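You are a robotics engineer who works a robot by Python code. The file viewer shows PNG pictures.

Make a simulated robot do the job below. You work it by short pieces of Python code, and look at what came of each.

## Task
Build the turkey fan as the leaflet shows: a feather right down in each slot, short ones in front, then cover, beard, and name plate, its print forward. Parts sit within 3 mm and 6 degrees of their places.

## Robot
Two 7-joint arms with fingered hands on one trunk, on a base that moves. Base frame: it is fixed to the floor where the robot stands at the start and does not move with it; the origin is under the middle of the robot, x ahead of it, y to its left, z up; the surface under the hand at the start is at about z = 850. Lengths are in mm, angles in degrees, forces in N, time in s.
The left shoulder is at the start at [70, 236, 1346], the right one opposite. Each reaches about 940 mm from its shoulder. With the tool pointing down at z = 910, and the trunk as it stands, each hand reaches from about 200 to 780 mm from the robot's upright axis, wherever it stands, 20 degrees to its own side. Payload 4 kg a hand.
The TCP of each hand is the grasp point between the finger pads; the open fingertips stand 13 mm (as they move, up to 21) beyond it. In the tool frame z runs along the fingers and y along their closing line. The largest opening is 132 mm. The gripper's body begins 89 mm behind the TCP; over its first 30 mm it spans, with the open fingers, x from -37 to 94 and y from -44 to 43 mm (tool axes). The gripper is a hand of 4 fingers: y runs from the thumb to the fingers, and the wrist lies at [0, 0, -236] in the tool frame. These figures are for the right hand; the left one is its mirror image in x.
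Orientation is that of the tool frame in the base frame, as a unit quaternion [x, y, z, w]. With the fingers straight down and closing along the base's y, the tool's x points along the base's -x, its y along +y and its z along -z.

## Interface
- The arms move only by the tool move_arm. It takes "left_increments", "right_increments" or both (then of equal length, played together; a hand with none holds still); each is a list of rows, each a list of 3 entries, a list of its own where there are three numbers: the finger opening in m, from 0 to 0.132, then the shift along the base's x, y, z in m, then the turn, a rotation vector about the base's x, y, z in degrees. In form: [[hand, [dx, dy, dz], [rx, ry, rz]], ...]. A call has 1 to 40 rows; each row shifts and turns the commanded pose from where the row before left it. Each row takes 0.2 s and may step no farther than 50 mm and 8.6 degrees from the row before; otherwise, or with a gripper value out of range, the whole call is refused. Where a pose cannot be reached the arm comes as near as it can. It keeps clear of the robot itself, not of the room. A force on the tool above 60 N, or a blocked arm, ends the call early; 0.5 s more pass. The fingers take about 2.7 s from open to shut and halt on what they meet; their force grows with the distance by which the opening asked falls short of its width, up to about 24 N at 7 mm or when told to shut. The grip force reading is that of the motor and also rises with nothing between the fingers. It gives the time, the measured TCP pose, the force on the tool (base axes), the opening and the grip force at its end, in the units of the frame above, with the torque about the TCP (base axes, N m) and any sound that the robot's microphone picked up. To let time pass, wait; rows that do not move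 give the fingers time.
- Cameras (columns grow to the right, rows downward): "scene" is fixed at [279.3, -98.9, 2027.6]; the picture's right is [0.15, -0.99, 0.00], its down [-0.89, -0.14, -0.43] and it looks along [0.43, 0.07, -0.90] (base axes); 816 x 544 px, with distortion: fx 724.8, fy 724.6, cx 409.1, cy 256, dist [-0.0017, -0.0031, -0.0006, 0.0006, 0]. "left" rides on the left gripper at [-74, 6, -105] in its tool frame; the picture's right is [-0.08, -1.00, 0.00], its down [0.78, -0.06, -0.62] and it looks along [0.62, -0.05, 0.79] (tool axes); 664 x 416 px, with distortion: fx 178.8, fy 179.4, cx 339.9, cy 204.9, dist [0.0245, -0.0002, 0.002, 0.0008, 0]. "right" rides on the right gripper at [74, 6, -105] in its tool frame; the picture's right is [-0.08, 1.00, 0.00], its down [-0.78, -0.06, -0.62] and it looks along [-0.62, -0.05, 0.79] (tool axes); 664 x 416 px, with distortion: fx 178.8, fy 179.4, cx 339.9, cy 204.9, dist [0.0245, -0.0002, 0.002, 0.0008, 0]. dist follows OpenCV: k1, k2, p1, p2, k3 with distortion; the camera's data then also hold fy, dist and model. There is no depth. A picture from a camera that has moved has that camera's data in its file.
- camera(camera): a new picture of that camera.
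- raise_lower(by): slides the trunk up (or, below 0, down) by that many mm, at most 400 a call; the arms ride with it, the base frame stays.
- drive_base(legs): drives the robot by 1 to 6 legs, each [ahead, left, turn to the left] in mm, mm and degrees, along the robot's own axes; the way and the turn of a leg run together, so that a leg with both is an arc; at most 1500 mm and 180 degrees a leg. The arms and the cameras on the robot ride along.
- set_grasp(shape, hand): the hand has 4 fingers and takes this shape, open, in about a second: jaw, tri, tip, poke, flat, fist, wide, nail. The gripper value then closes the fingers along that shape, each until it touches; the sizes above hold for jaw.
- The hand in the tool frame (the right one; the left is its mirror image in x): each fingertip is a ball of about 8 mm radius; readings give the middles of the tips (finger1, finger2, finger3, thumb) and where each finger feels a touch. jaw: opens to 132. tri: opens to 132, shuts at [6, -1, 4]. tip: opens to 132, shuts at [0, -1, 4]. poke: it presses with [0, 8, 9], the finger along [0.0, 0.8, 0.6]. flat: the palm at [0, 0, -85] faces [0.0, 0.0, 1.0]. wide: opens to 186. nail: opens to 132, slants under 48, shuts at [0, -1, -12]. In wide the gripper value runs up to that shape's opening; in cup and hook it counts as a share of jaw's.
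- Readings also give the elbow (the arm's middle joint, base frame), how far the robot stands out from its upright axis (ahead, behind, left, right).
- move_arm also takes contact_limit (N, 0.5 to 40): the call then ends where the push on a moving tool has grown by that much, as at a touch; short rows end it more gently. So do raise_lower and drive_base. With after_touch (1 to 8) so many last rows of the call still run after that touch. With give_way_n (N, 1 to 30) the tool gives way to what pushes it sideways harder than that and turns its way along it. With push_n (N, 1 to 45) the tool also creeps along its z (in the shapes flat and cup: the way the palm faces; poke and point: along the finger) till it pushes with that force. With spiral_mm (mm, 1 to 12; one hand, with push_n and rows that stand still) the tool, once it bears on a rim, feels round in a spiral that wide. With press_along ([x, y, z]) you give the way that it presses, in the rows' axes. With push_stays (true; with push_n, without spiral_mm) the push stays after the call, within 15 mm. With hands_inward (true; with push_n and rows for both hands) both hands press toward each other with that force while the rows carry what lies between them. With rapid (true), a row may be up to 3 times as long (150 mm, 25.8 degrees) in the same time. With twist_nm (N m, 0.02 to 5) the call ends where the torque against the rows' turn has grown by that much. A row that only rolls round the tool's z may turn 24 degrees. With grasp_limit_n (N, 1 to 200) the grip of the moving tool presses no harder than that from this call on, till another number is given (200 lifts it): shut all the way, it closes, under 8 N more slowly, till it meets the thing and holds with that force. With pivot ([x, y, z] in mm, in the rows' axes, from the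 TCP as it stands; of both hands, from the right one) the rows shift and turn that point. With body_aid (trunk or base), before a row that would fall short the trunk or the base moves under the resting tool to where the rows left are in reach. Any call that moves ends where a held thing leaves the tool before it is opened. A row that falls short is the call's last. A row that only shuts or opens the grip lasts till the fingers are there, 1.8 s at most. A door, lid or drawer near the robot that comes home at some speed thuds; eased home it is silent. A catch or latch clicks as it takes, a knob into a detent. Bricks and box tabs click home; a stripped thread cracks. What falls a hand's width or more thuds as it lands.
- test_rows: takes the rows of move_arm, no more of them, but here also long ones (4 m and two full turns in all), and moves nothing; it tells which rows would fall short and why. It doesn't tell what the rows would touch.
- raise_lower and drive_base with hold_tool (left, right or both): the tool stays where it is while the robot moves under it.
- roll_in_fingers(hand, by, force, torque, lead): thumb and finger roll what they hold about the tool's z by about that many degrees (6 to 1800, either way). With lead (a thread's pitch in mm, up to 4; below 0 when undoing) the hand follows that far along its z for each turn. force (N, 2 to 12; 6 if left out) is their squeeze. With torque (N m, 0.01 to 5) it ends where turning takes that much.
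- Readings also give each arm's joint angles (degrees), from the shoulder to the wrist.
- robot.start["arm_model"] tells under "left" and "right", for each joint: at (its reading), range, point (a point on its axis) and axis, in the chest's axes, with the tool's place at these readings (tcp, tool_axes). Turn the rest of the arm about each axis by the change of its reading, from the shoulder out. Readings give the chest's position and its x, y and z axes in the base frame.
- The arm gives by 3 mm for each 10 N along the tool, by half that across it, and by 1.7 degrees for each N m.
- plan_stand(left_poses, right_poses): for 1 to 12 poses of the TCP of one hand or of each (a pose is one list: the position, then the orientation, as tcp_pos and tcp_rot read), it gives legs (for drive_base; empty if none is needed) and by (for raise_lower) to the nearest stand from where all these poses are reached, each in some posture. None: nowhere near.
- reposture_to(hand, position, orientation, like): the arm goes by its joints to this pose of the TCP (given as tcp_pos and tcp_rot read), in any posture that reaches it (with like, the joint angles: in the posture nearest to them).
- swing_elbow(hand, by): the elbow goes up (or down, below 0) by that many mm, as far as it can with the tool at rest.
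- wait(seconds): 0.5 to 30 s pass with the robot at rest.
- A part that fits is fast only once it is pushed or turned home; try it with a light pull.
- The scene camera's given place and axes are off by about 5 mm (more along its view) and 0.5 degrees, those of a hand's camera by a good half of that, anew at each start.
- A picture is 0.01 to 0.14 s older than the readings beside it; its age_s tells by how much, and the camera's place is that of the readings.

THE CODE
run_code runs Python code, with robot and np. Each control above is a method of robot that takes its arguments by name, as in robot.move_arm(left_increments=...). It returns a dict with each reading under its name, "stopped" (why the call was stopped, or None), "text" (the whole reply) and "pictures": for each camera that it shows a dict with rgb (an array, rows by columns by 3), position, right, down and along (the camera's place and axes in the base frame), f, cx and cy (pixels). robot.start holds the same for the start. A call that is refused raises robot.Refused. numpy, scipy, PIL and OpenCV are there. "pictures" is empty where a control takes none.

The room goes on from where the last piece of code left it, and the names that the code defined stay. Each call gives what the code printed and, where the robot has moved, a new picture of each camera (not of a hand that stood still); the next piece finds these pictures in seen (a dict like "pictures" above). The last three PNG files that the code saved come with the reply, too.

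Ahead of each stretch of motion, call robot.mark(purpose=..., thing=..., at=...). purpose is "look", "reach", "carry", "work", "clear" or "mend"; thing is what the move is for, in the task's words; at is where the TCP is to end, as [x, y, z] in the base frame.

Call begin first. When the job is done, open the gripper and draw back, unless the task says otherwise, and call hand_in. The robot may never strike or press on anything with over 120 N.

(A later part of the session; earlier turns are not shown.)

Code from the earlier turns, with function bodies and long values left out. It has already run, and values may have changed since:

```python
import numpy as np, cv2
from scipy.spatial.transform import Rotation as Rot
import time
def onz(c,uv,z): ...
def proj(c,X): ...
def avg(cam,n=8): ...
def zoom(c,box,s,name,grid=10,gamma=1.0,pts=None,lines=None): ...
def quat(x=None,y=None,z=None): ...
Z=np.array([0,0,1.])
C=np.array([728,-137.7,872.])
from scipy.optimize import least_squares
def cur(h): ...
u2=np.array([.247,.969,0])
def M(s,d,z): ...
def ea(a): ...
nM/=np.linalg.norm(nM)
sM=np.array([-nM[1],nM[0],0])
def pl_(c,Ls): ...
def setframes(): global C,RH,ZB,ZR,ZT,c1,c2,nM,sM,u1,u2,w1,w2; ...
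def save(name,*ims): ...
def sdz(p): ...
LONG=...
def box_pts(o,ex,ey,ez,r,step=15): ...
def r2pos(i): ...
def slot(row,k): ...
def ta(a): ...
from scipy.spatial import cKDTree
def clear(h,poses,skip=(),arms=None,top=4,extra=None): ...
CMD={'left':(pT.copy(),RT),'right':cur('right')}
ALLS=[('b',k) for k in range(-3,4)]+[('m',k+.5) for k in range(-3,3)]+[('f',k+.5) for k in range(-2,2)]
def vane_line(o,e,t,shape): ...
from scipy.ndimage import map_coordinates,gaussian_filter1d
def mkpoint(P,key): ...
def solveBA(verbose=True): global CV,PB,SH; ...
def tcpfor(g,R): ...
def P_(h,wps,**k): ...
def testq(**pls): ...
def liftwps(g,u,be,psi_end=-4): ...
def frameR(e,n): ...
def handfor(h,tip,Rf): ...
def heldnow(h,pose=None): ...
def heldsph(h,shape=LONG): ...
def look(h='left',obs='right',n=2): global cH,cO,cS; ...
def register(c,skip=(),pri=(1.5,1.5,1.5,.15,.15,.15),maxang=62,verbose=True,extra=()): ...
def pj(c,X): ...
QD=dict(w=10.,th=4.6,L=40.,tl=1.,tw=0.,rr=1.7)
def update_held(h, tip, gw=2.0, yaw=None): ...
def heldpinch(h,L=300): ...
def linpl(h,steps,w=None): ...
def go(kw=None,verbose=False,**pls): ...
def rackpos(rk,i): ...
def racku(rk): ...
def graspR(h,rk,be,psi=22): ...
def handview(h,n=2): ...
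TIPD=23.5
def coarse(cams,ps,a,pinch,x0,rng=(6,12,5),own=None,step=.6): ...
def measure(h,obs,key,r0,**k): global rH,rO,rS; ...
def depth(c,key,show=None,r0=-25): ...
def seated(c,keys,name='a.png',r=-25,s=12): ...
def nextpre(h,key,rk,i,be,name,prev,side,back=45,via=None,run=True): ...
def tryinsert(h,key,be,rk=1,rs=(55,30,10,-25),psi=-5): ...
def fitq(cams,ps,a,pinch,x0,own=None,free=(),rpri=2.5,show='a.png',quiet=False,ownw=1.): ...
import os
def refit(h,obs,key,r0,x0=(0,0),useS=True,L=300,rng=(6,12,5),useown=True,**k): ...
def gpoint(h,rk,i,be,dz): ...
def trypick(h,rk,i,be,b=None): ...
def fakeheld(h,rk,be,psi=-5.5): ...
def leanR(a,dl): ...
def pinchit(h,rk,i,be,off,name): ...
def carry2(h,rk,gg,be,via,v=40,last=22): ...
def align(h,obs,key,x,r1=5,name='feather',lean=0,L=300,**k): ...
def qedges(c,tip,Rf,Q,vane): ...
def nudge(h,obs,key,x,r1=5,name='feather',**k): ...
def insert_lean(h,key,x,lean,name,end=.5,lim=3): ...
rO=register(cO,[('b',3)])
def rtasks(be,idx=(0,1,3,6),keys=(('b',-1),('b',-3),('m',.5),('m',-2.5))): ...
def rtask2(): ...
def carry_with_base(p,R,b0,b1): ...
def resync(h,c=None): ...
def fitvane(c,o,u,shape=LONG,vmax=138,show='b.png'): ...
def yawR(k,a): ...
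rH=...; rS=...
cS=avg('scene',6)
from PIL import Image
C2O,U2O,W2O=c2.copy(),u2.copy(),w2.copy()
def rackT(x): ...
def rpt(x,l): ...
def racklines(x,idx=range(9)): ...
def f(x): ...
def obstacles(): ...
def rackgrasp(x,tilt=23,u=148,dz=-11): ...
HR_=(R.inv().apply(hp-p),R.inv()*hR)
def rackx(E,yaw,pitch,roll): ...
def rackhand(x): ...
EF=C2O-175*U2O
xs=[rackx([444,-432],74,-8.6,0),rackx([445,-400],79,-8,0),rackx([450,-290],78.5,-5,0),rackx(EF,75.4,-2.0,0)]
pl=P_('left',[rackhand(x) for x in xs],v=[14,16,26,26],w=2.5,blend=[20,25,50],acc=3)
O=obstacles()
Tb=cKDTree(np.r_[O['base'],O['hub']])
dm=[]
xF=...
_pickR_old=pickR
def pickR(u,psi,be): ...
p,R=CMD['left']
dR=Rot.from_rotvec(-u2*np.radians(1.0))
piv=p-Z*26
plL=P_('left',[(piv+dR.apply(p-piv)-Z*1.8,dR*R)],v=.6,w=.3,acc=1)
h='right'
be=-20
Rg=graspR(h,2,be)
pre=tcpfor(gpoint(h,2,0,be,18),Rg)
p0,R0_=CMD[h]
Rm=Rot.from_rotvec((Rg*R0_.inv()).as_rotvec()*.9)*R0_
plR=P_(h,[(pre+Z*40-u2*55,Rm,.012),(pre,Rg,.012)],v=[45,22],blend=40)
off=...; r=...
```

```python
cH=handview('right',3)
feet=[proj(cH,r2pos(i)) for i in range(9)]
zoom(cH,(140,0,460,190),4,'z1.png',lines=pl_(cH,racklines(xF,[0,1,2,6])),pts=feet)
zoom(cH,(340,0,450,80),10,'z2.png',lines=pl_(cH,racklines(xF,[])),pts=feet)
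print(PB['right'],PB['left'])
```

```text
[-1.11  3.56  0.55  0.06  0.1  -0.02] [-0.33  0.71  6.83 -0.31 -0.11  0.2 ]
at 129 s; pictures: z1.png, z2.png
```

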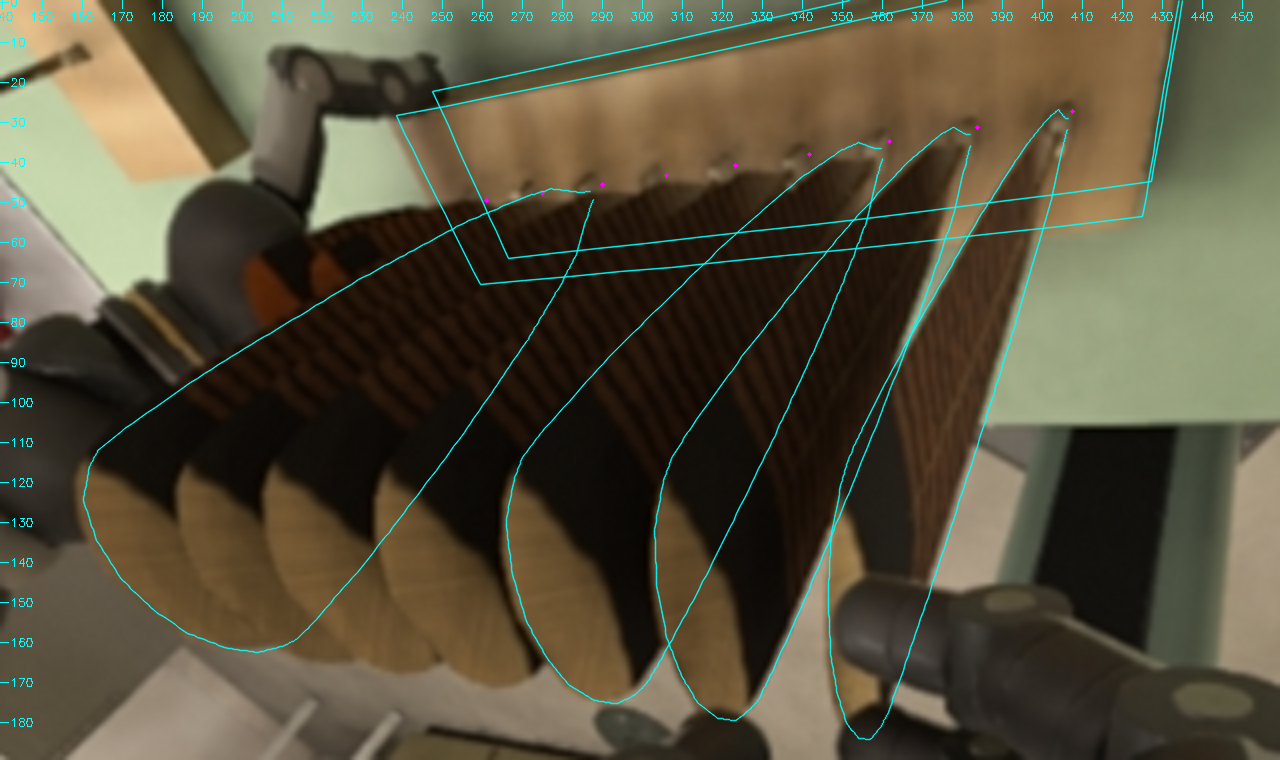

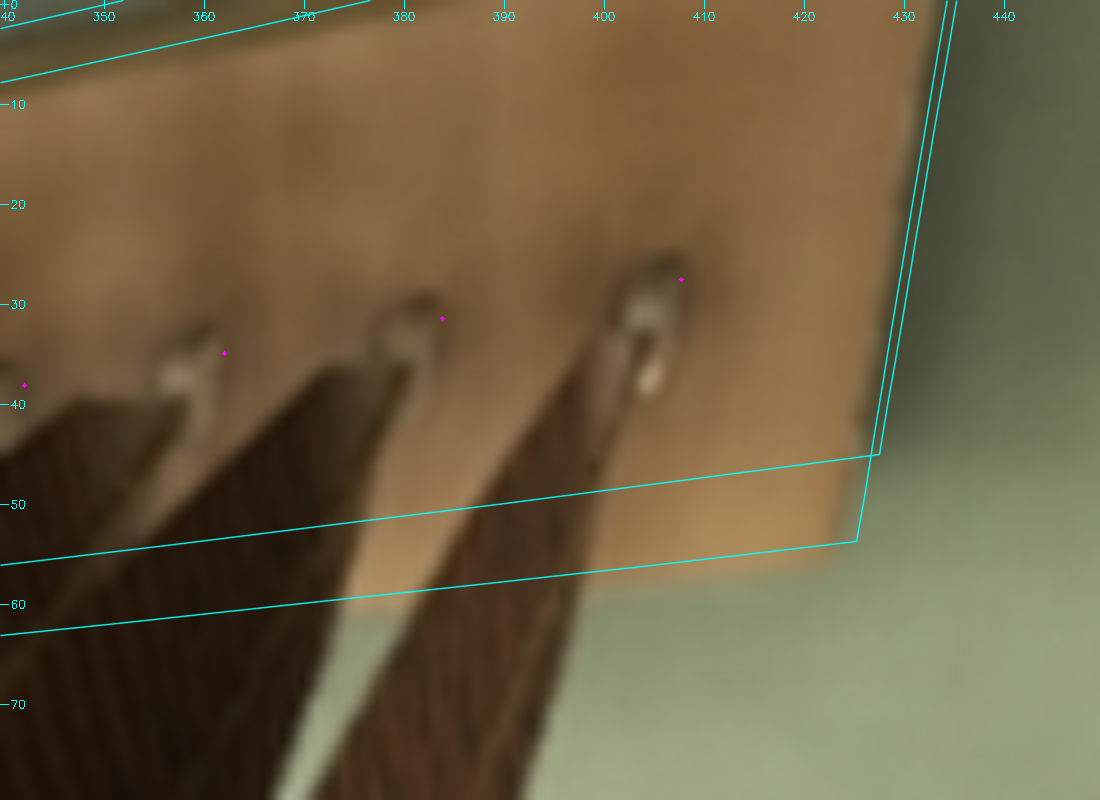

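```python
def liftout(h,rk,gg,be,name,lim=1.6):
    u=racku(rk);W=liftwps(gg,u,be,-5)[:3]
    pl=P_(h,W,v=5,w=4,blend=[3,4],acc=.6)
    robot.mark(purpose='carry',thing=name+', up out of its rack',at=pl[-1][0].tolist())
    r=go({'contact_limit':lim},**{h:pl});print('touch',r.get(h+'_touch'));return r
h='right';be=-20
gg=pinchit(h,2,0,be,off,'long feather in the front rack')
if gg is not None:
    r=liftout(h,2,gg,be,'long feather')
    look(h,None,2);tip,Rf=heldnow(h);print(tip)
    L=[np.array([tip,tip+Rf.apply([0,0,38])]),vane_line(tip+Rf.apply([0,0,TIPD]),Rf.apply(Z),Rf.apply([0,1,0]),LONG)]
    zoom(cH,(280,0,460,190),5,'z1.png',lines=pl_(cH,L),pts=[proj(cH,r2pos(0))],gamma=.8)
    zoom(cS,(380,400,500,520),7,'z2.png',lines=pl_(cS,racklines(xF,[])),pts=[proj(cS,r2pos(0)),proj(cS,tip)])
```

```text
right rows 9 err [ 3.    1.8  -3.95] [-0.09  0.26 -0.07]
stopped: None clock 132.3
right pos [474.8, -107.6, 1159.5] rot [0.954, -0.157, -0.147, -0.207] F [0.1, 0.3, 0.1] w 12.3 gf 0.0 q [109.6, 46.8, -114.8, 129.9, -48.6, 19.9, -75.7] elbow [427.9, -504.4, 1518.5]
grip 1.8 14.9 [[22.9, 2.1, 6.4], [-0.2, 2.1, 7.1], [-23.0, 1.4, 6.3], [-0.1, -2.8, 0.4]]
right rows 9 err [ 1.65  1.48 -0.99] [-0.22  0.2   0.24]
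stopped: None clock 135.7
right pos [473.6, -108.0, 1192.9] rot [0.977, -0.116, -0.179, 0.023] F [-0.2, 0.4, -0.2] w 1.6 gf 15.0 q [118.5, 21.7, -114.4, 117.5, -64.9, 38.0, -72.3] elbow [484.1, -375.4, 1587.9]
touch [[23.4, 0.9, 4.5], [-0.3, 0.2, 4.5], [-23.2, 0.5, 4.3], [0.2, -0.9, 2.5]]
[ 467.8  -103.32  890.25]
at 136 s; pictures: scene, right, z1.png, z2.png
```

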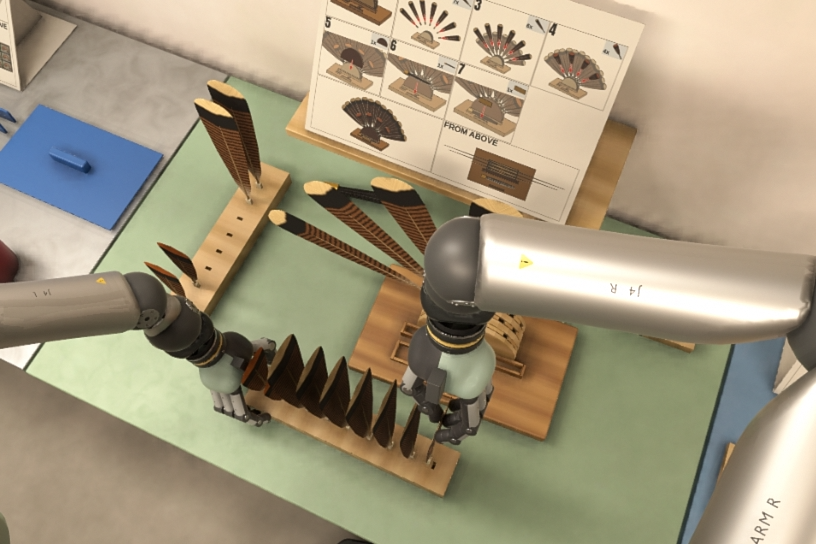

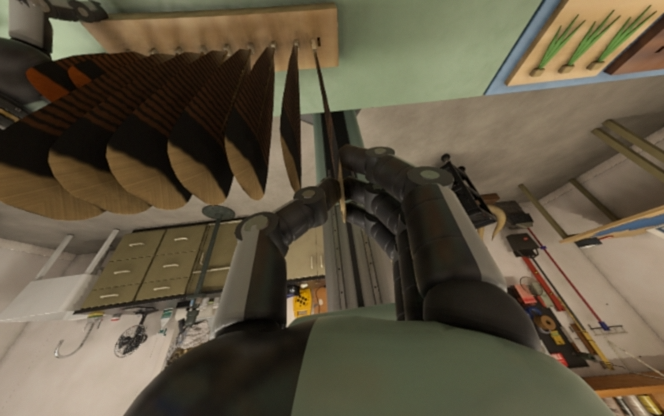

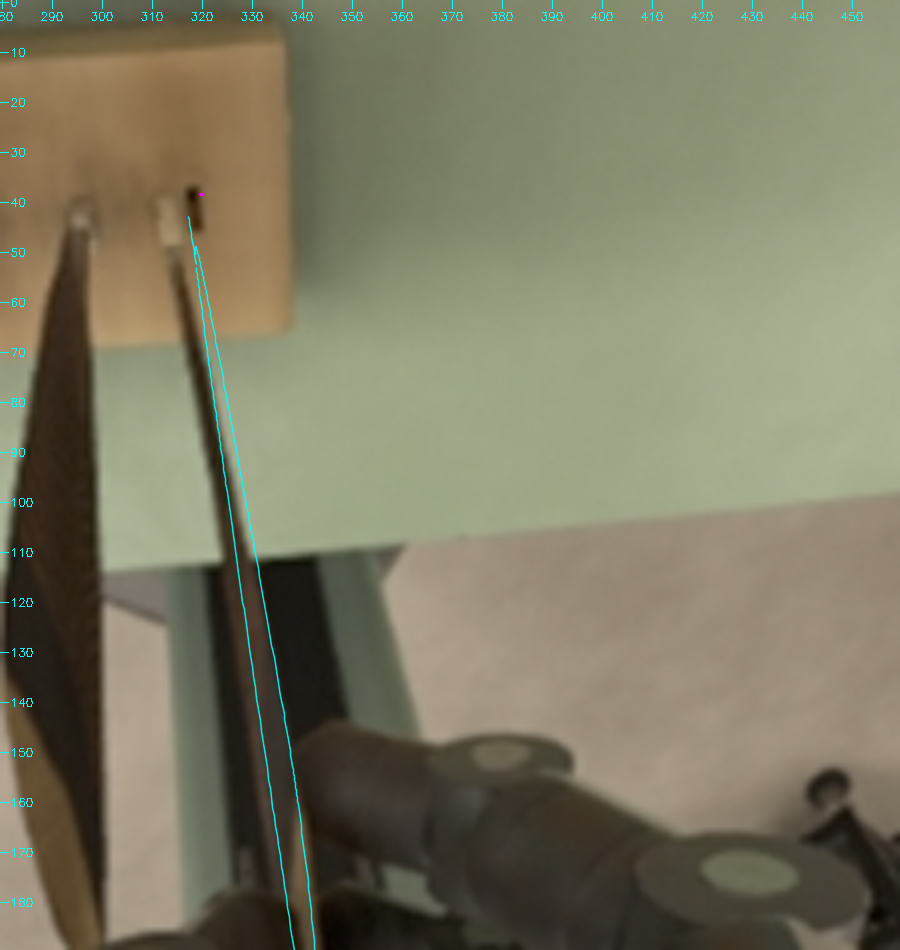

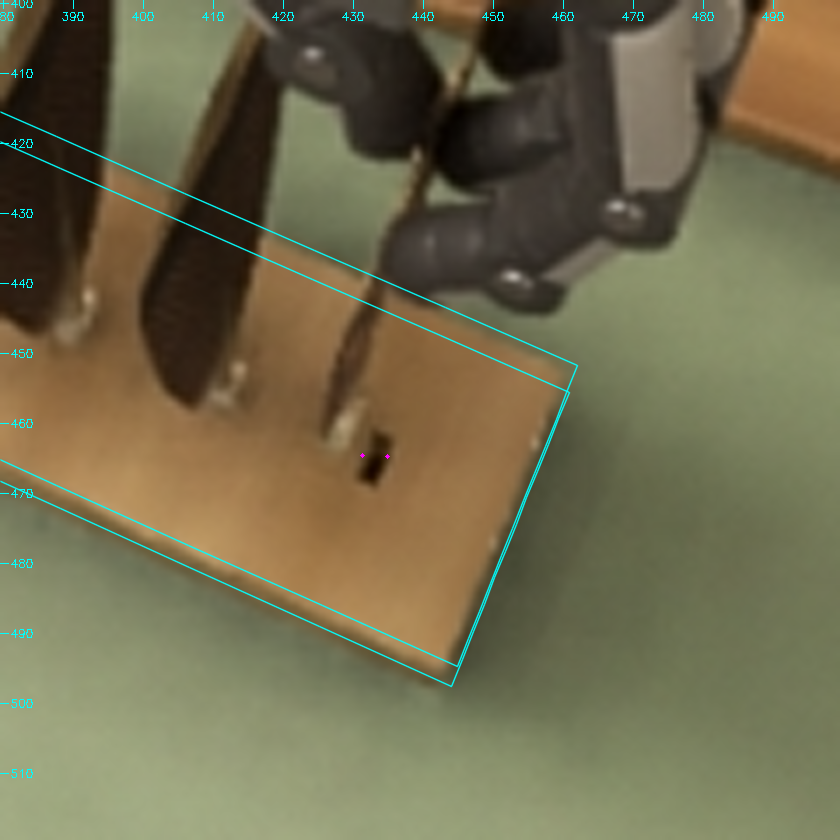

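```python
def ownlean(h,c,shape=LONG,hr=(25,150),L=300,rng=15,show='z1.png',apply=True):
    tip,Rf=heldnow(h);n,t,e=Rf.as_matrix().T;pin=tip+e*L;g=cv2.GaussianBlur(c['f32'].astype(np.float32).mean(2),(0,0),.5)
    hs=np.arange(hr[0],hr[1],4.);ws=np.interp(hs,*shape.T);l=np.array([(w*k,hh+TIPD) for hh,w in zip(hs,ws) for k in(-.8,-.4,0,.4,.8)])
    def W(d,l,off=0): return tip+np.outer(l[:,0],t)+np.outer(l[:,1],e)+np.outer(d*(1-l[:,1]/L)+off,n)
    def sm(P):
        U=pj(c,P).astype(np.float32);return cv2.remap(g,U[None,:,0],U[None,:,1],cv2.INTER_LINEAR,borderMode=cv2.BORDER_REPLICATE)[0]
    ds=np.arange(-rng,rng,.2);sc=[np.mean(np.clip(np.minimum(sm(W(d,l,6)),sm(W(d,l,-6)))-sm(W(d,l)),-10,90)) for d in ds];sc=gaussian_filter1d(sc,3);d=ds[np.argmax(sc)]
    print('own lean: tip off by',round(d,1),'score',round(sc.max(),1))
    if apply:update_held(h,tip+n*d)
    if show:
        tip,Rf=heldnow(h);Ls=pl_(c,[np.array([tip,tip+Rf.apply([0,0,38])]),vane_line(tip+Rf.apply([0,0,TIPD]),Rf.apply(Z),Rf.apply([0,1,0]),shape)]);u=proj(c,tip)
        b=(int(u[0])-40,max(0,int(u[1])-30),int(u[0])+60,max(0,int(u[1])-30)+150);zoom(c,b,5,show,0,gamma=.8);i0=np.array(Image.open(show));zoom(c,b,5,show,0,gamma=.8,lines=Ls);save(show,i0,np.array(Image.open(show)))
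    return d
h='right'
d_=np.array([1.6,1.2,-1.2]);CMD[h]=(CMD[h][0]+d_,CMD[h][1])
cH=handview(h,2);ownlean(h,cH)
def tipplan(h,via,v=40,last=20,first=18,**k):
    W=[handfor(h,*x) for x in via];n=len(W)
    return P_(h,W,v=[first]+[v]*(n-2)+[last],w=k.get('w',6),blend=[14]+[45]*(n-3)+[18],acc=1.5)
key=('b',-1);ps,a=slot(*key);Rs=frameR(ea(a),nM);tip,Rf=heldnow(h);print(sdz(tip),sdz(ps))
def mixR(A,B,k): return Rot.from_rotvec((B*A.inv()).as_rotvec()*k)*A
via=[(tip+Z*25-u2*8,Rf),(M(-75,-185,985),mixR(Rf,Rs,.35)),(ps+ea(a)*55-ta(a)*12-nM*55,mixR(Rf,Rs,.92)),(ps+ea(a)*45,Rs),(ps+ea(a)*9,Rs)]
pl=tipplan(h,via);clear(h,pl,extra=heldsph(h),top=6);testq(right=pl);print(len(pl),np.max([p[0][2] for p in pl]))
```

```text
own lean: tip off by 6.0 score 71.5
[  -9.96 -247.11  889.15] [-31.48   0.   972.94]
right clear [('rack2', 5.9, 0, 207), ('hub', 7.5, 20, 207), ('r2_1', 10.9, 0, 49), ('b0', 28.4, 20, 207), ('r2_2', 33.5, 0, 53), ('table', 37.2, 0, 207)]
['every row is in reach']
21 1299.912354420297
at 136 s; pictures: scene, z1.png
```

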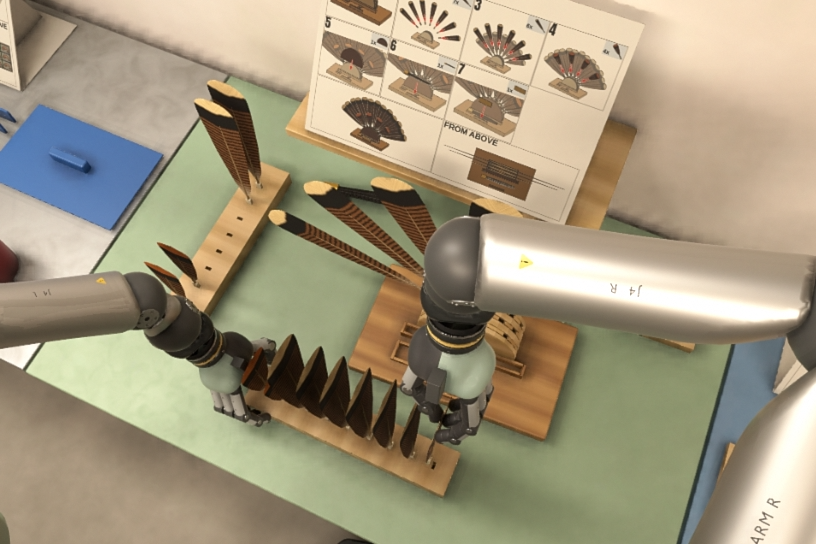

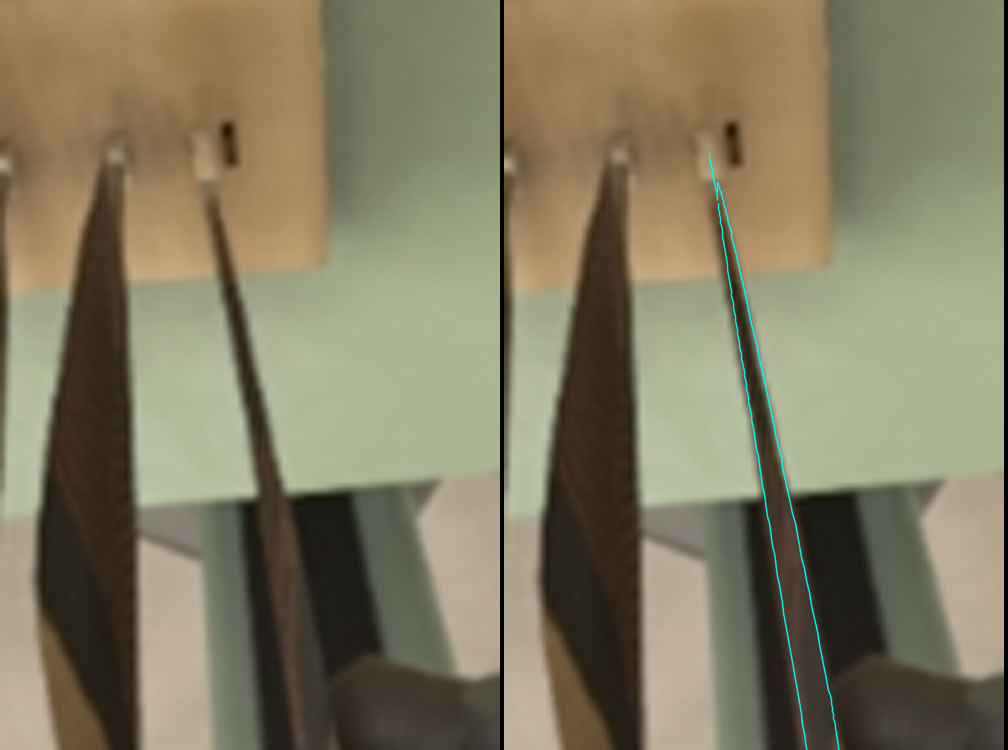

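```python
robot.mark(purpose='carry',thing='long feather into its back-row slot',at=pl[-1][0].tolist())
r=go(right=pl)
x,_=measure('right',None,key,9,rng=(5,5,4))
def views(key,name='z1.png',sS=14,sH=14,hs=20):
    ps,a=slot(*key);ims=[]
    for c,s in((rS,sS),(rH,sH)):
        u=proj(c,ps+ea(a)*12);b=(max(0,int(u[0])-hs),max(0,int(u[1])-hs),int(u[0])+hs,int(u[1])+hs);zoom(c,b,s,name,5,gamma=.8);ims.append(np.array(Image.open(name)))
    save(name,*ims)
views(key)
```

```text
right rows 20 err [ 0.4  -1.16 -1.82] [-0.09  0.23  0.05]
stopped: None clock 140.2
right pos [683.6, -288.2, 1259.6] rot [-0.601, 0.713, 0.27, 0.237] F [0.2, -0.6, 0.8] w 1.1 gf 15.1 q [112.2, 59.2, -111.2, 89.1, -60.3, 46.1, -38.5] elbow [371.2, -550.4, 1507.1]
reg n 6 corr [ 0.65 -0.85 -0.44  0.25  0.21  0.07] med 0.04 max 0.39
coarse [-4.4  1.   9.5] 128
quill t,d,r,yaw [-7.35  1.53 10.89  1.13] +- [0.92 1.08 2.19 1.68]
 cam 0 0.1 0.0 -0.0 -0.2 0.2 0.2 0.1 0.1 -0.3 -0.2 -0.2 -0.1 e0.0 e-0.2
 cam 1
at 140 s; pictures: scene, right, a.png, z1.png
```

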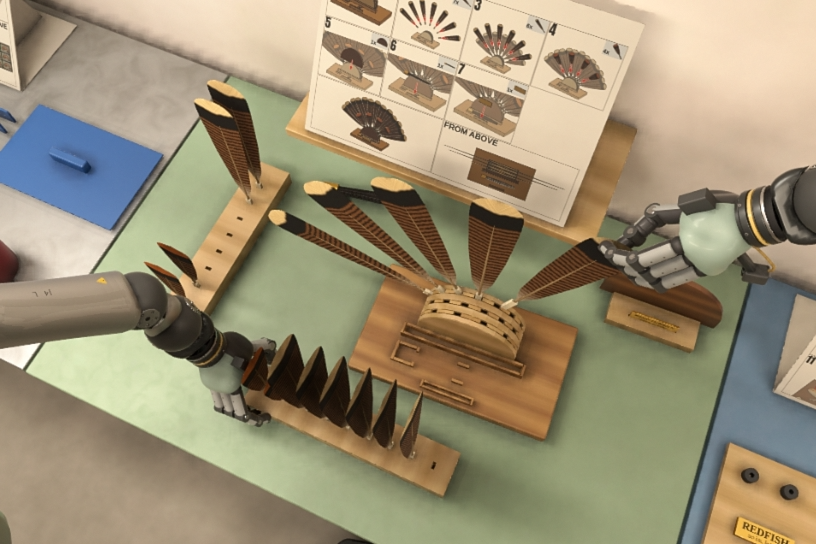

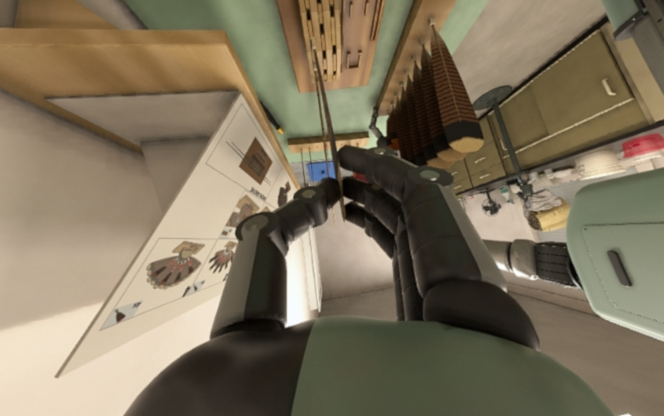

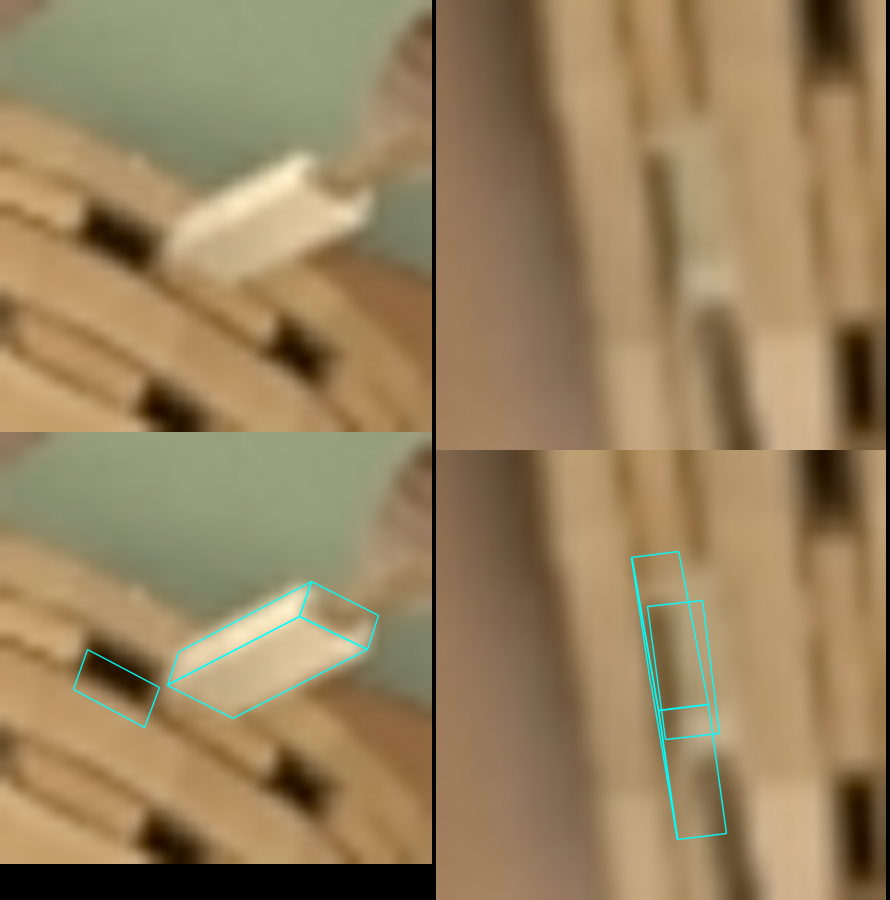

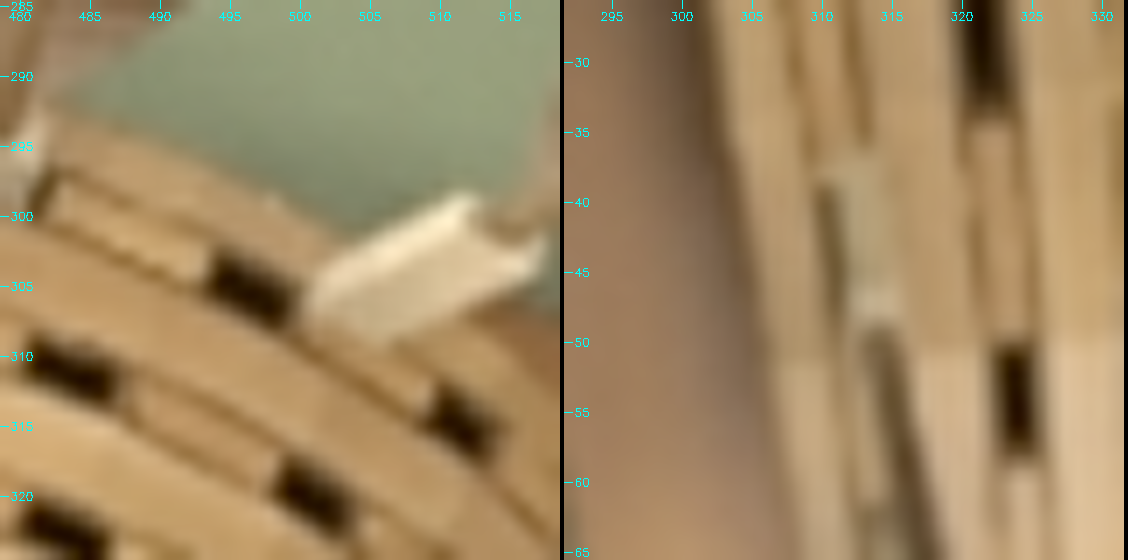

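```python
sA=dict(CV['S']);sn=avg('scene',6);sB=dict(CV['S'],rgb=sn['rgb'],f32=sn['f32'])
def patchshift(A,B,uv,hs=7,sr=4):
    u,v=int(round(uv[0])),int(round(uv[1]));a=A['f32'][v-hs:v+hs+1,u-hs:u+hs+1].mean(2).astype(np.float32);gB=B['f32'].mean(2).astype(np.float32)
    yy,xx=np.mgrid[-hs:hs+1,-hs:hs+1].astype(np.float32)
    def f(x):
        b=cv2.remap(gB,(xx+u+x[0]).astype(np.float32),(yy+v+x[1]).astype(np.float32),cv2.INTER_CUBIC);b=(b-b.mean())/b.std();return (b-(a-a.mean())/a.std()).ravel()
    best=min(((np.sum(f([i,j])**2),i,j) for i in np.arange(-sr,sr+.1,.5) for j in np.arange(-sr,sr+.1,.5)))
    for st in(.2,.05):best=min(((np.sum(f([best[1]+i*st,best[2]+j*st])**2),best[1]+i*st,best[2]+j*st) for i in range(-3,4) for j in range(-3,4)))
    return np.array(best[1:]),best[0]/a.size
PT={'FR':mkpoint(PB,'bFR'),'BR':mkpoint(PB,'bBR'),'FL':mkpoint(PB,'bFL'),'chR':onz(sA,(522,372),885),'chL':onz(sA,(404,328),885),'C':onz(sA,(394,355),885),'npR':onz(sA,(471,401),885),'npL':onz(sA,(423,382),885)}
for k in[('f',.5),('f',-.5),('f',1.5),('f',-1.5),('m',-.5),('m',-1.5),('m',.5)]:PT[str(k)]=slot(*k)[0]
PT['leaf']=onz(sA,(500,175),1100);PT['rack1']=mkpoint(PB,'r1NR');PT['holder']=onz(sA,(606,318),880)
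SHF={}
for k,p in PT.items():
    SHF[k]=patchshift(sA,sB,proj(sA,p));print(k,proj(sA,p).round(),SHF[k][0].round(2),round(SHF[k][1],3))
```

```text
FR [544. 440.] [ 0.45 -1.35] 0.035
BR [577. 330.] [ 0.5  -1.25] 0.105
FL [347. 366.] [-3.55 -2.45] 0.068
chR [522. 372.] [ 0.25 -1.3 ] 0.066
chL [404. 328.] [ 0.4  -1.35] 0.056
C [394. 355.] [ 0.5 -1.3] 0.034
npR [471. 401.] [ 0.35 -1.35] 0.095
npL [423. 382.] [ 0.45 -1.4 ] 0.087
('f', 0.5) [457. 315.] [ 0.15 -1.3 ] 0.04
('f', -0.5) [483. 324.] [ 0.15 -1.35] 0.031
('f', 1.5) [433. 312.] [ 0.4  -1.15] 0.096
('f', -1.5) [505. 337.] [ 0.15 -1.4 ] 0.088
('m', -0.5) [483. 313.] [ 0.5 -1.2] 0.035
('m', -1.5) [501. 322.] [ 0.35 -1.25] 0.063
('m', 0.5) [464. 306.] [ 0.3 -1.2] 0.055
leaf [500. 175.] [0. 0.] 0.012
rack1 [188. 336.] [-2.65 -4.4 ] 0.92
holder [606. 318.] [0.   0.15] 0.034
at 140 s; pictures: none, as the robot has not moved
```

```python
ks=[k for k in PT if k not in('FL','leaf','rack1','holder')]
def f(x):
    R=Rot.from_euler('z',x[2],degrees=True);return np.concatenate([proj(sA,C+R.apply(PT[k]-C)+[x[0],x[1],0])-proj(sA,PT[k])-SHF[k][0] for k in ks])
s=least_squares(f,[0,0,0]);print(s.x,np.abs(s.fun).max().round(2))
C_OLD=C.copy();C=C+[s.x[0],s.x[1],0];Rz=Rot.from_euler('z',s.x[2],degrees=True);nM=Rz.apply(nM);sM=Rz.apply(sM);print(C,nM)
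x,_=measure('right',None,key,9,rng=(5,5,4))
def wmap(c,box):
    f=c['f32'].astype(np.float32);p=f[box[1]:box[3],box[0]:box[2]].reshape(-1,3);k=np.median(p[:,2]/np.maximum(p[:,0],1));return f[...,2]-k*f[...,0]
b=(300,25,330,65);w=wmap(rH,b);im=np.clip(w*4+40,0,255).astype(np.uint8);zoom(np.dstack([im]*3),b,20,'z1.png',5);i0=np.array(Image.open('z1.png'));zoom(rH,b,20,'z1.png',5);save('z1.png',i0,np.array(Image.open('z1.png')))
print(w[33:54,307:319].round().astype(int))
```

```text
[ 2.24 -0.29  0.  ] 0.25
[ 716.96 -138.28  893.86] [ 0.98 -0.21  0.  ]
reg n 6 corr [-0.14 -0.77 -0.35  0.22  0.09 -0.1 ] med 0.04 max 0.33
coarse [-4.4 -1.4 10.4] 127
quill t,d,r,yaw [-7.2  -1.11 11.66  1.17] +- [0.92 1.08 2.19 1.69]
 cam 0 0.1 0.1 -0.0 -0.2 0.2 0.2 0.1 0.1 -0.3 -0.2 -0.2 -0.1 e0.0 e-0.2
 cam 1 
[[ -2 -10 -14 -10  -9 -12 -16  -3  -1  -1   0   3]
 [  0  -7 -15 -10  -9 -11 -17  -4  -1  -1  -1   3]
 [  0  -6 -16 -10  -7  -8 -16  -5  -2  -2  -2   1]
 [  0  -5 -17  -9  -4  -2  -6  -1  -2  -3  -3   0]
 [  1  -2 -12  -6   2   6   6   4  -2  -2  -1   1]
 [  0  -1  -7  -2   6  12  11   6  -1  -3  -2   0]
 [  0   0  -6 -11   0  11  12   7  -1  -3  -2  -2]
 [  1   1  -3 -15  -3  13  13   8   2  -2  -3  -2]
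 [  1   2   1 -12  -4  13  13  10   4  -2  -2  -1]
 [  1   3   5 -10  -5  12  13  10   4  -2  -2  -1]
 [  3   4   5  -8  -8  10  13  10   4  -2  -2  -1]
 [  3   4   5  -7 -11   7  12  10   6   0  -1  -2]
 [  3   3   5  -4 -12   6  12  10   9   2  -1  -2]
 [  2   3   5  -3 -10  10  18  16  15   4  -2  -2]
 [  3   2   4  -3 -10  12  25  23  20   7  -1  -3]
 [  3   2   4  -3  -9   9  20  20  18   8   0  -2]
 [  3   2   2  -2  -7   7   9   3   4   7   1  -3]
 [  2   2   2  -2  -5   4  -1  -6  -3   5   3   0]
 [  2   4   4   1  -4   3  -1  -5  -6   1   9   8]
 [  7  10  10   6  -2   3   3  -4  -9   1  15  14]
 [  7  11  12   8  -2   3   7  -3 -11  -1  18  16]]
at 140 s; pictures: a.png, z1.png
```

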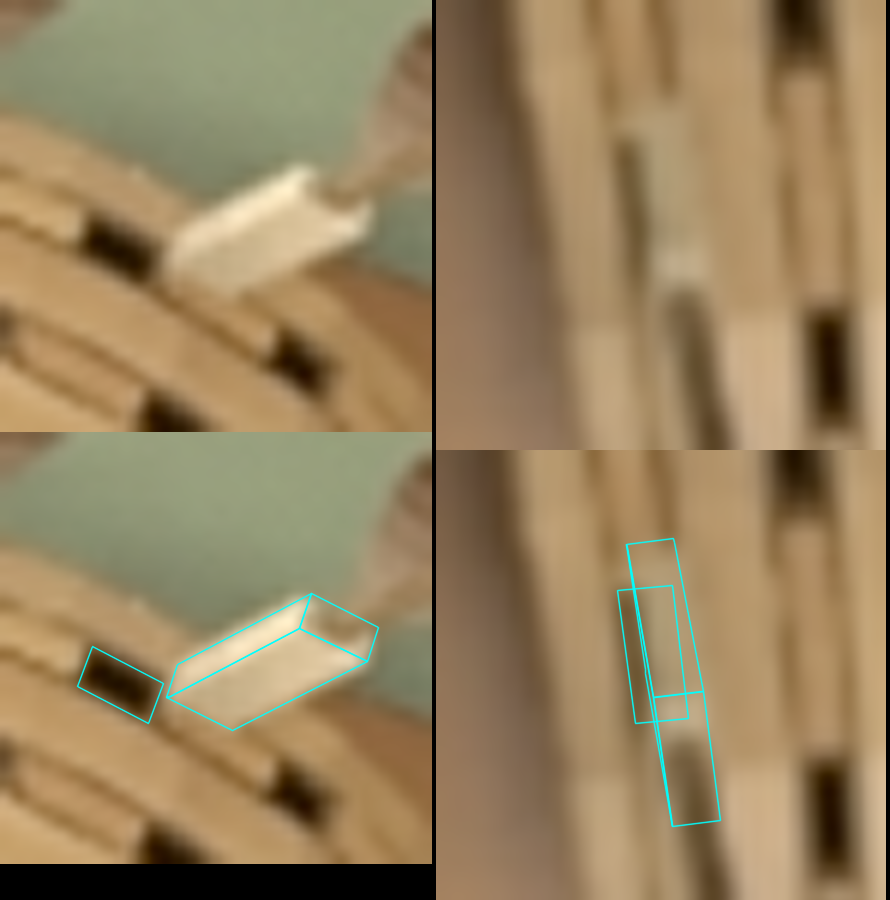

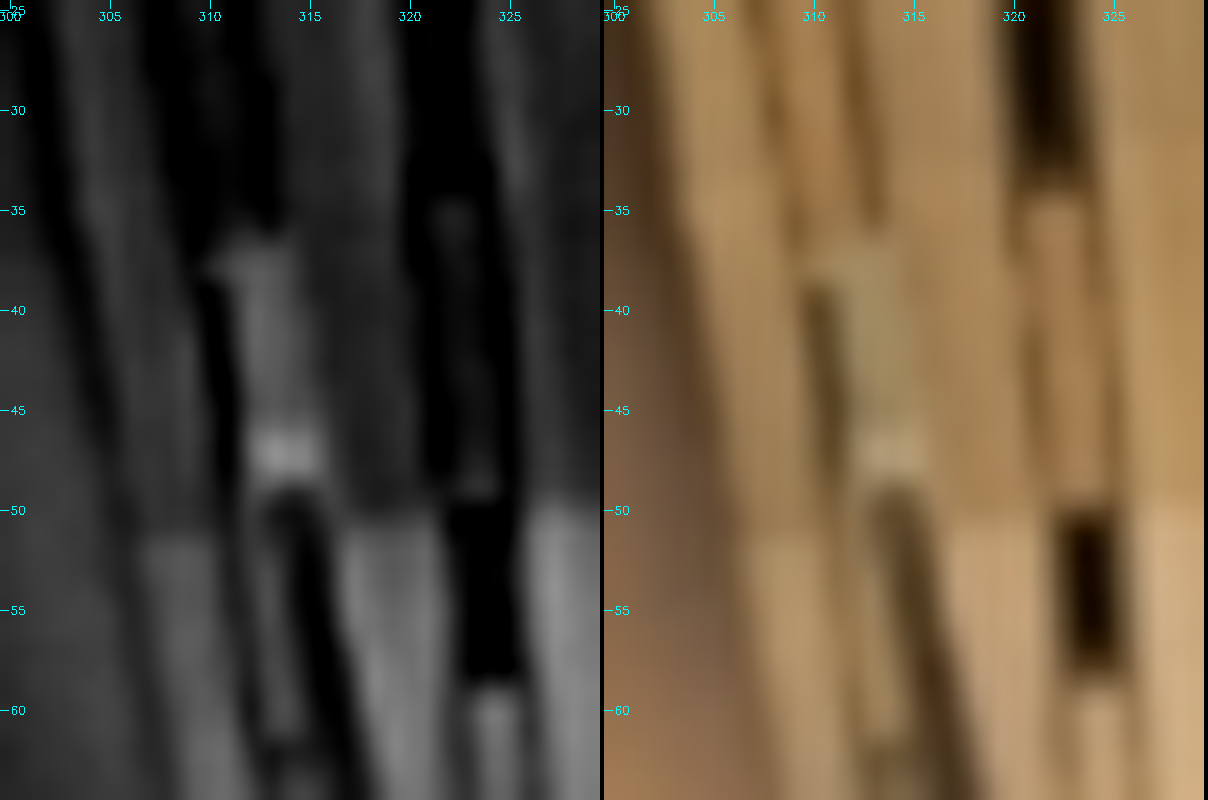

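```python
from scipy.optimize import minimize
def qpose(key,x,pin):
    ps,a=slot(*key);tip=ps+ta(a)*x[0]+nM*x[1]+ea(a)*x[2];return tip,frameR(pin-tip if pin is not None else ea(a),nM)
def masks(c,box,key,tip,Rf,shape,ss=8,sig=.55):
    x0,y0,x1,y1=box;Hh,Ww=(y1-y0)*ss,(x1-x0)*ss;lab=np.zeros((Hh,Ww),np.uint8);ps,a=slot(*key)
    def poly(P,v):
        U=(pj(c,P)-[x0,y0]+.5)*ss-.5;cv2.fillPoly(lab,[np.round(U*16).astype(np.int32)],v,cv2.LINE_8,4)
    Cr=ps-ea(a)*RH;arc=lambda d,aa:[Cr+nM*d+ea(q)*RH for q in aa];aa=np.linspace(a-20,a+20,9)
    poly(arc(-2.9,aa)+arc(2.9,aa[::-1]),6)
    for sg in(-1,1):poly(arc(sg*2.7,aa)+arc(sg*3.5,aa[::-1]),5)
    poly([ps+ta(a)*i*5.45+nM*j*2.85 for i,j in((1,1),(1,-1),(-1,-1),(-1,1))],1)
    v=Rf.inv().apply(c['position']-tip);sn,st=np.sign(v[:2]);A,B,L=QD['th']/2,QD['w']/2,QD['L'];Q=lambda l:tip+Rf.apply(l)
    h0=max(0,-(tip-ps)@ea(a))
    poly(Q([(sn*A,-B,h0),(sn*A,B,h0),(sn*A,B,L),(sn*A,-B,L)]),2);poly(Q([(-A,st*B,h0),(A,st*B,h0),(A,st*B,L),(-A,st*B,L)]),2);poly(Q([(-A,-B,L),(A,-B,L),(A,B,L),(-A,B,L)]),3)
    for k in(-1,0,1):
        hs=np.array([L,L+8,L+25,L+50,L+90]);ws=np.maximum(np.interp(hs-TIPD,*shape.T),1.7);poly(Q([(k*.9,w,h_) for w,h_ in zip(ws,hs)]+[(k*.9,-w,h_) for w,h_ in zip(ws[::-1],hs[::-1])]),4)
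    poly(Q([(-1.3,st*1.7,L),(1.3,st*1.7,L),(1.1,st*1.7,L+90),(-1.1,st*1.7,L+90)]),4)
    return np.stack([cv2.resize(cv2.GaussianBlur((lab==i).astype(np.float32),(0,0),sig*ss),(x1-x0,y1-y0),interpolation=cv2.INTER_AREA) for i in range(7)],-1)
def ownfit(c,key,x0,pin,shape=LONG,rng=(4,3),show='b.png'):
    ps,a=slot(*key);tip,Rf=qpose(key,x0,pin)
    U=np.r_[pj(c,[tip+Rf.apply([i*2.5,j*5,k]) for i in(-1,1) for j in(-1,1) for k in(0,38)]),pj(c,[ps+ta(a)*i*5.5+nM*j*3 for i in(-1,1) for j in(-1,1)])]
    box=(int(U[:,0].min()-1.5),max(0,int(U[:,1].min()-3)),int(U[:,0].max()+3.5),int(U[:,1].max()+2));I=c['f32'][box[1]:box[3],box[0]:box[2]].reshape(-1,3).astype(float)
    Tm=np.array([[1/3,1/3,1/3],[1,-1,0],[-.9,0,1.8]]);I2=I@Tm.T;wood=np.median(I,0)
    pri=np.array([wood,wood*.12,[wood[0],wood[0]*.88,wood[0]*.62],[wood[0]*1.08,wood[0]*.96,wood[0]*.74],wood*.5,wood*.6,wood*[.98,.94,.86]])@Tm.T;lam=np.array([.3,1.2,.8,.8,.5,.5,.5])
    def cost(x,full=False):
        Mk=masks(c,box,key,*qpose(key,[x[0],x[1],x0[2]],pin),shape).reshape(-1,7);co=np.linalg.lstsq(np.r_[Mk,np.diag(lam)],np.r_[I2,pri*lam[:,None]],rcond=None)[0];e=Mk@co-I2
        if full:return (Mk@co@np.linalg.inv(Tm).T)
        return (np.sqrt(1+(e**2).sum(1)/36).sum()+((co-pri)**2*lam[:,None]**2).sum()/200)
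    g=[(cost([t,d]),t,d) for t in np.arange(-rng[0],rng[0]+.1,1)+x0[0] for d in np.arange(-rng[1],rng[1]+.1,1)+x0[1]];b=min(g)
    for st in(.5,.2):b=min((cost([b[1]+i*st,b[2]+j*st]),b[1]+i*st,b[2]+j*st) for i in(-2,-1,0,1,2) for j in(-1,0,1))
    x=np.array([b[1],b[2],x0[2]]);print('own fit t,d at r',x,'cost',round(b[0]/len(I),2))
    if show:
        sh=(box[3]-box[1],box[2]-box[0],3);up=lambda A:np.clip(cv2.resize((np.clip(A.reshape(sh),0,255)/255).astype(np.float32)**.8*255,None,fx=20,fy=20,interpolation=cv2.INTER_CUBIC),0,255).astype(np.uint8);save(show,up(I),up(cost(x,True)))
    return x
def raydir(c,key):
    ps,a=slot(*key);v=c['position']-ps-ea(a)*15;v/=np.linalg.norm(v);return np.array([v@ta(a),v@nM,v@ea(a)])
def combine(key,items,r0,rs=3.):
    A=[[0,0,1/rs]];B=[r0/rs]
    for c,x,sg in items:
        v=raydir(c,key);Pm=(np.eye(3)-np.outer(v,v))/sg;A+=list(Pm);B+=list(Pm@x[:3])
    A=np.array(A);x=np.linalg.lstsq(A,np.array(B),rcond=None)[0];print('joined t,d,r',x,'+-',np.sqrt(np.diag(np.linalg.inv(A.T@A))),'miss',[round(float(np.linalg.norm(np.cross(x-y[:3],raydir(c,key)))),2) for c,y,_ in items]);return x
t0=time.time();xo=ownfit(rH,key,x[:3],heldpinch('right'));print(time.time()-t0)
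xj=combine(key,[(rS,x,.35),(rH,xo,.4)],11)
```

```text
own fit t,d at r [-5.5  -0.41 11.66] cost 2.09
0.5747010707855225
joined t,d,r [-6.41 -1.07 12.8 ] +- [0.28 0.31 0.69] miss [0.66, 0.87]
at 140 s; pictures: b.png
```

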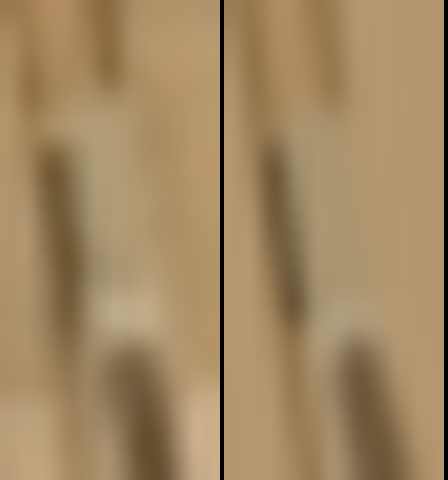

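```python
def measure2(h,key,r0,x0=(0,0),rng=(6,6,5),L=300,shape=LONG,rs=3.,obs=None,useS=True,orng=(4,3)):
    global rS,rO,rH
    look(h,obs);near=[q for q in ALLS if q[0]==key[0] and abs(q[1]-key[1])<1.1];rS=dict(cS);ps,a=slot(*key)
    rH=register(cH,near,pri=(1.5,1.5,1.5,.3,.3,.3));pin=heldpinch(h,L) if L else None;items=[]
    g=np.array([*x0,r0],float)
    if useS:
        g=coarse([rS],ps,a,pin,g,rng,None);xs,_=fitq([rS],ps,a,pin,[*g,0],quiet=True,show='a.png');items.append((rS,xs,.35))
        v=raydir(rS,key);g=xs[:3]+v*np.linalg.lstsq(np.array([[v[1]/2],[v[2]/rs],[v[0]/4]]),np.array([(x0[1]-xs[1])/2,(r0-xs[2])/rs,(x0[0]-xs[0])/4]),rcond=None)[0]
    xo=ownfit(rH,key,g,pin,shape,orng);items.append((rH,xo,.45))
    x=combine(key,items,r0,rs)
    if useS:save('a.png',np.array(Image.open('a.png')),np.array(Image.open('b.png')));os.remove('b.png')
    return x
def align2(h,key,x,r1=4,name='long feather',lean=0,**k):
    ps,a=slot(*key);Rs=leanR(a,lean)
    update_held(h,ps+ta(a)*x[0]+nM*x[1]+ea(a)*x[2])
    pl=P_(h,[handfor(h,ps+ea(a)*max(r1+.1,(x[2]+r1)/2),Rs),handfor(h,ps+ea(a)*r1,Rs)],v=5,w=.8,blend=2,acc=1)
    clear(h,pl,top=3)
    robot.mark(purpose='carry',thing=name+' into its slot',at=pl[-1][0].tolist())
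    go(**{h:pl});return measure2(h,key,r1,rng=(3,3,3),rs=1.5,orng=(3,2),**k)
x=align2('right',key,np.array([-6.4,-1.3,13]))
```

```text
right clear [('b0', 88.3, 4, 0), ('leaflet', 122.6, 4, 56), ('shelf', 188.9, 4, 30)]
right rows 4 err [ 0.97 -2.25 -1.65] [-0.03  0.27  0.03]
stopped: None clock 141.4
right pos [687.1, -286.4, 1251.4] rot [-0.599, 0.71, 0.278, 0.244] F [0.3, 0.8, -0.5] w 1.1 gf 14.9 q [111.9, 58.9, -112.9, 88.8, -57.3, 47.0, -37.8] elbow [374.1, -549.7, 1505.2]
reg n 5 corr [-0.07 -0.72  0.44  0.2   0.06 -0.05] med 0.07 max 0.16
coarse [0.  2.4 3.7] 132
quill t,d,r,yaw [-0.52  0.14  3.76  0.46] +- [0.92 1.09 2.23 1.67]
own fit t,d at r [0.38 0.22 4.03] cost 2.49
joined t,d,r [-0.07 -0.04  4.55] +- [0.3  0.33 0.67] miss [0.23, 0.39]
at 141 s; pictures: scene, right, a.png
```

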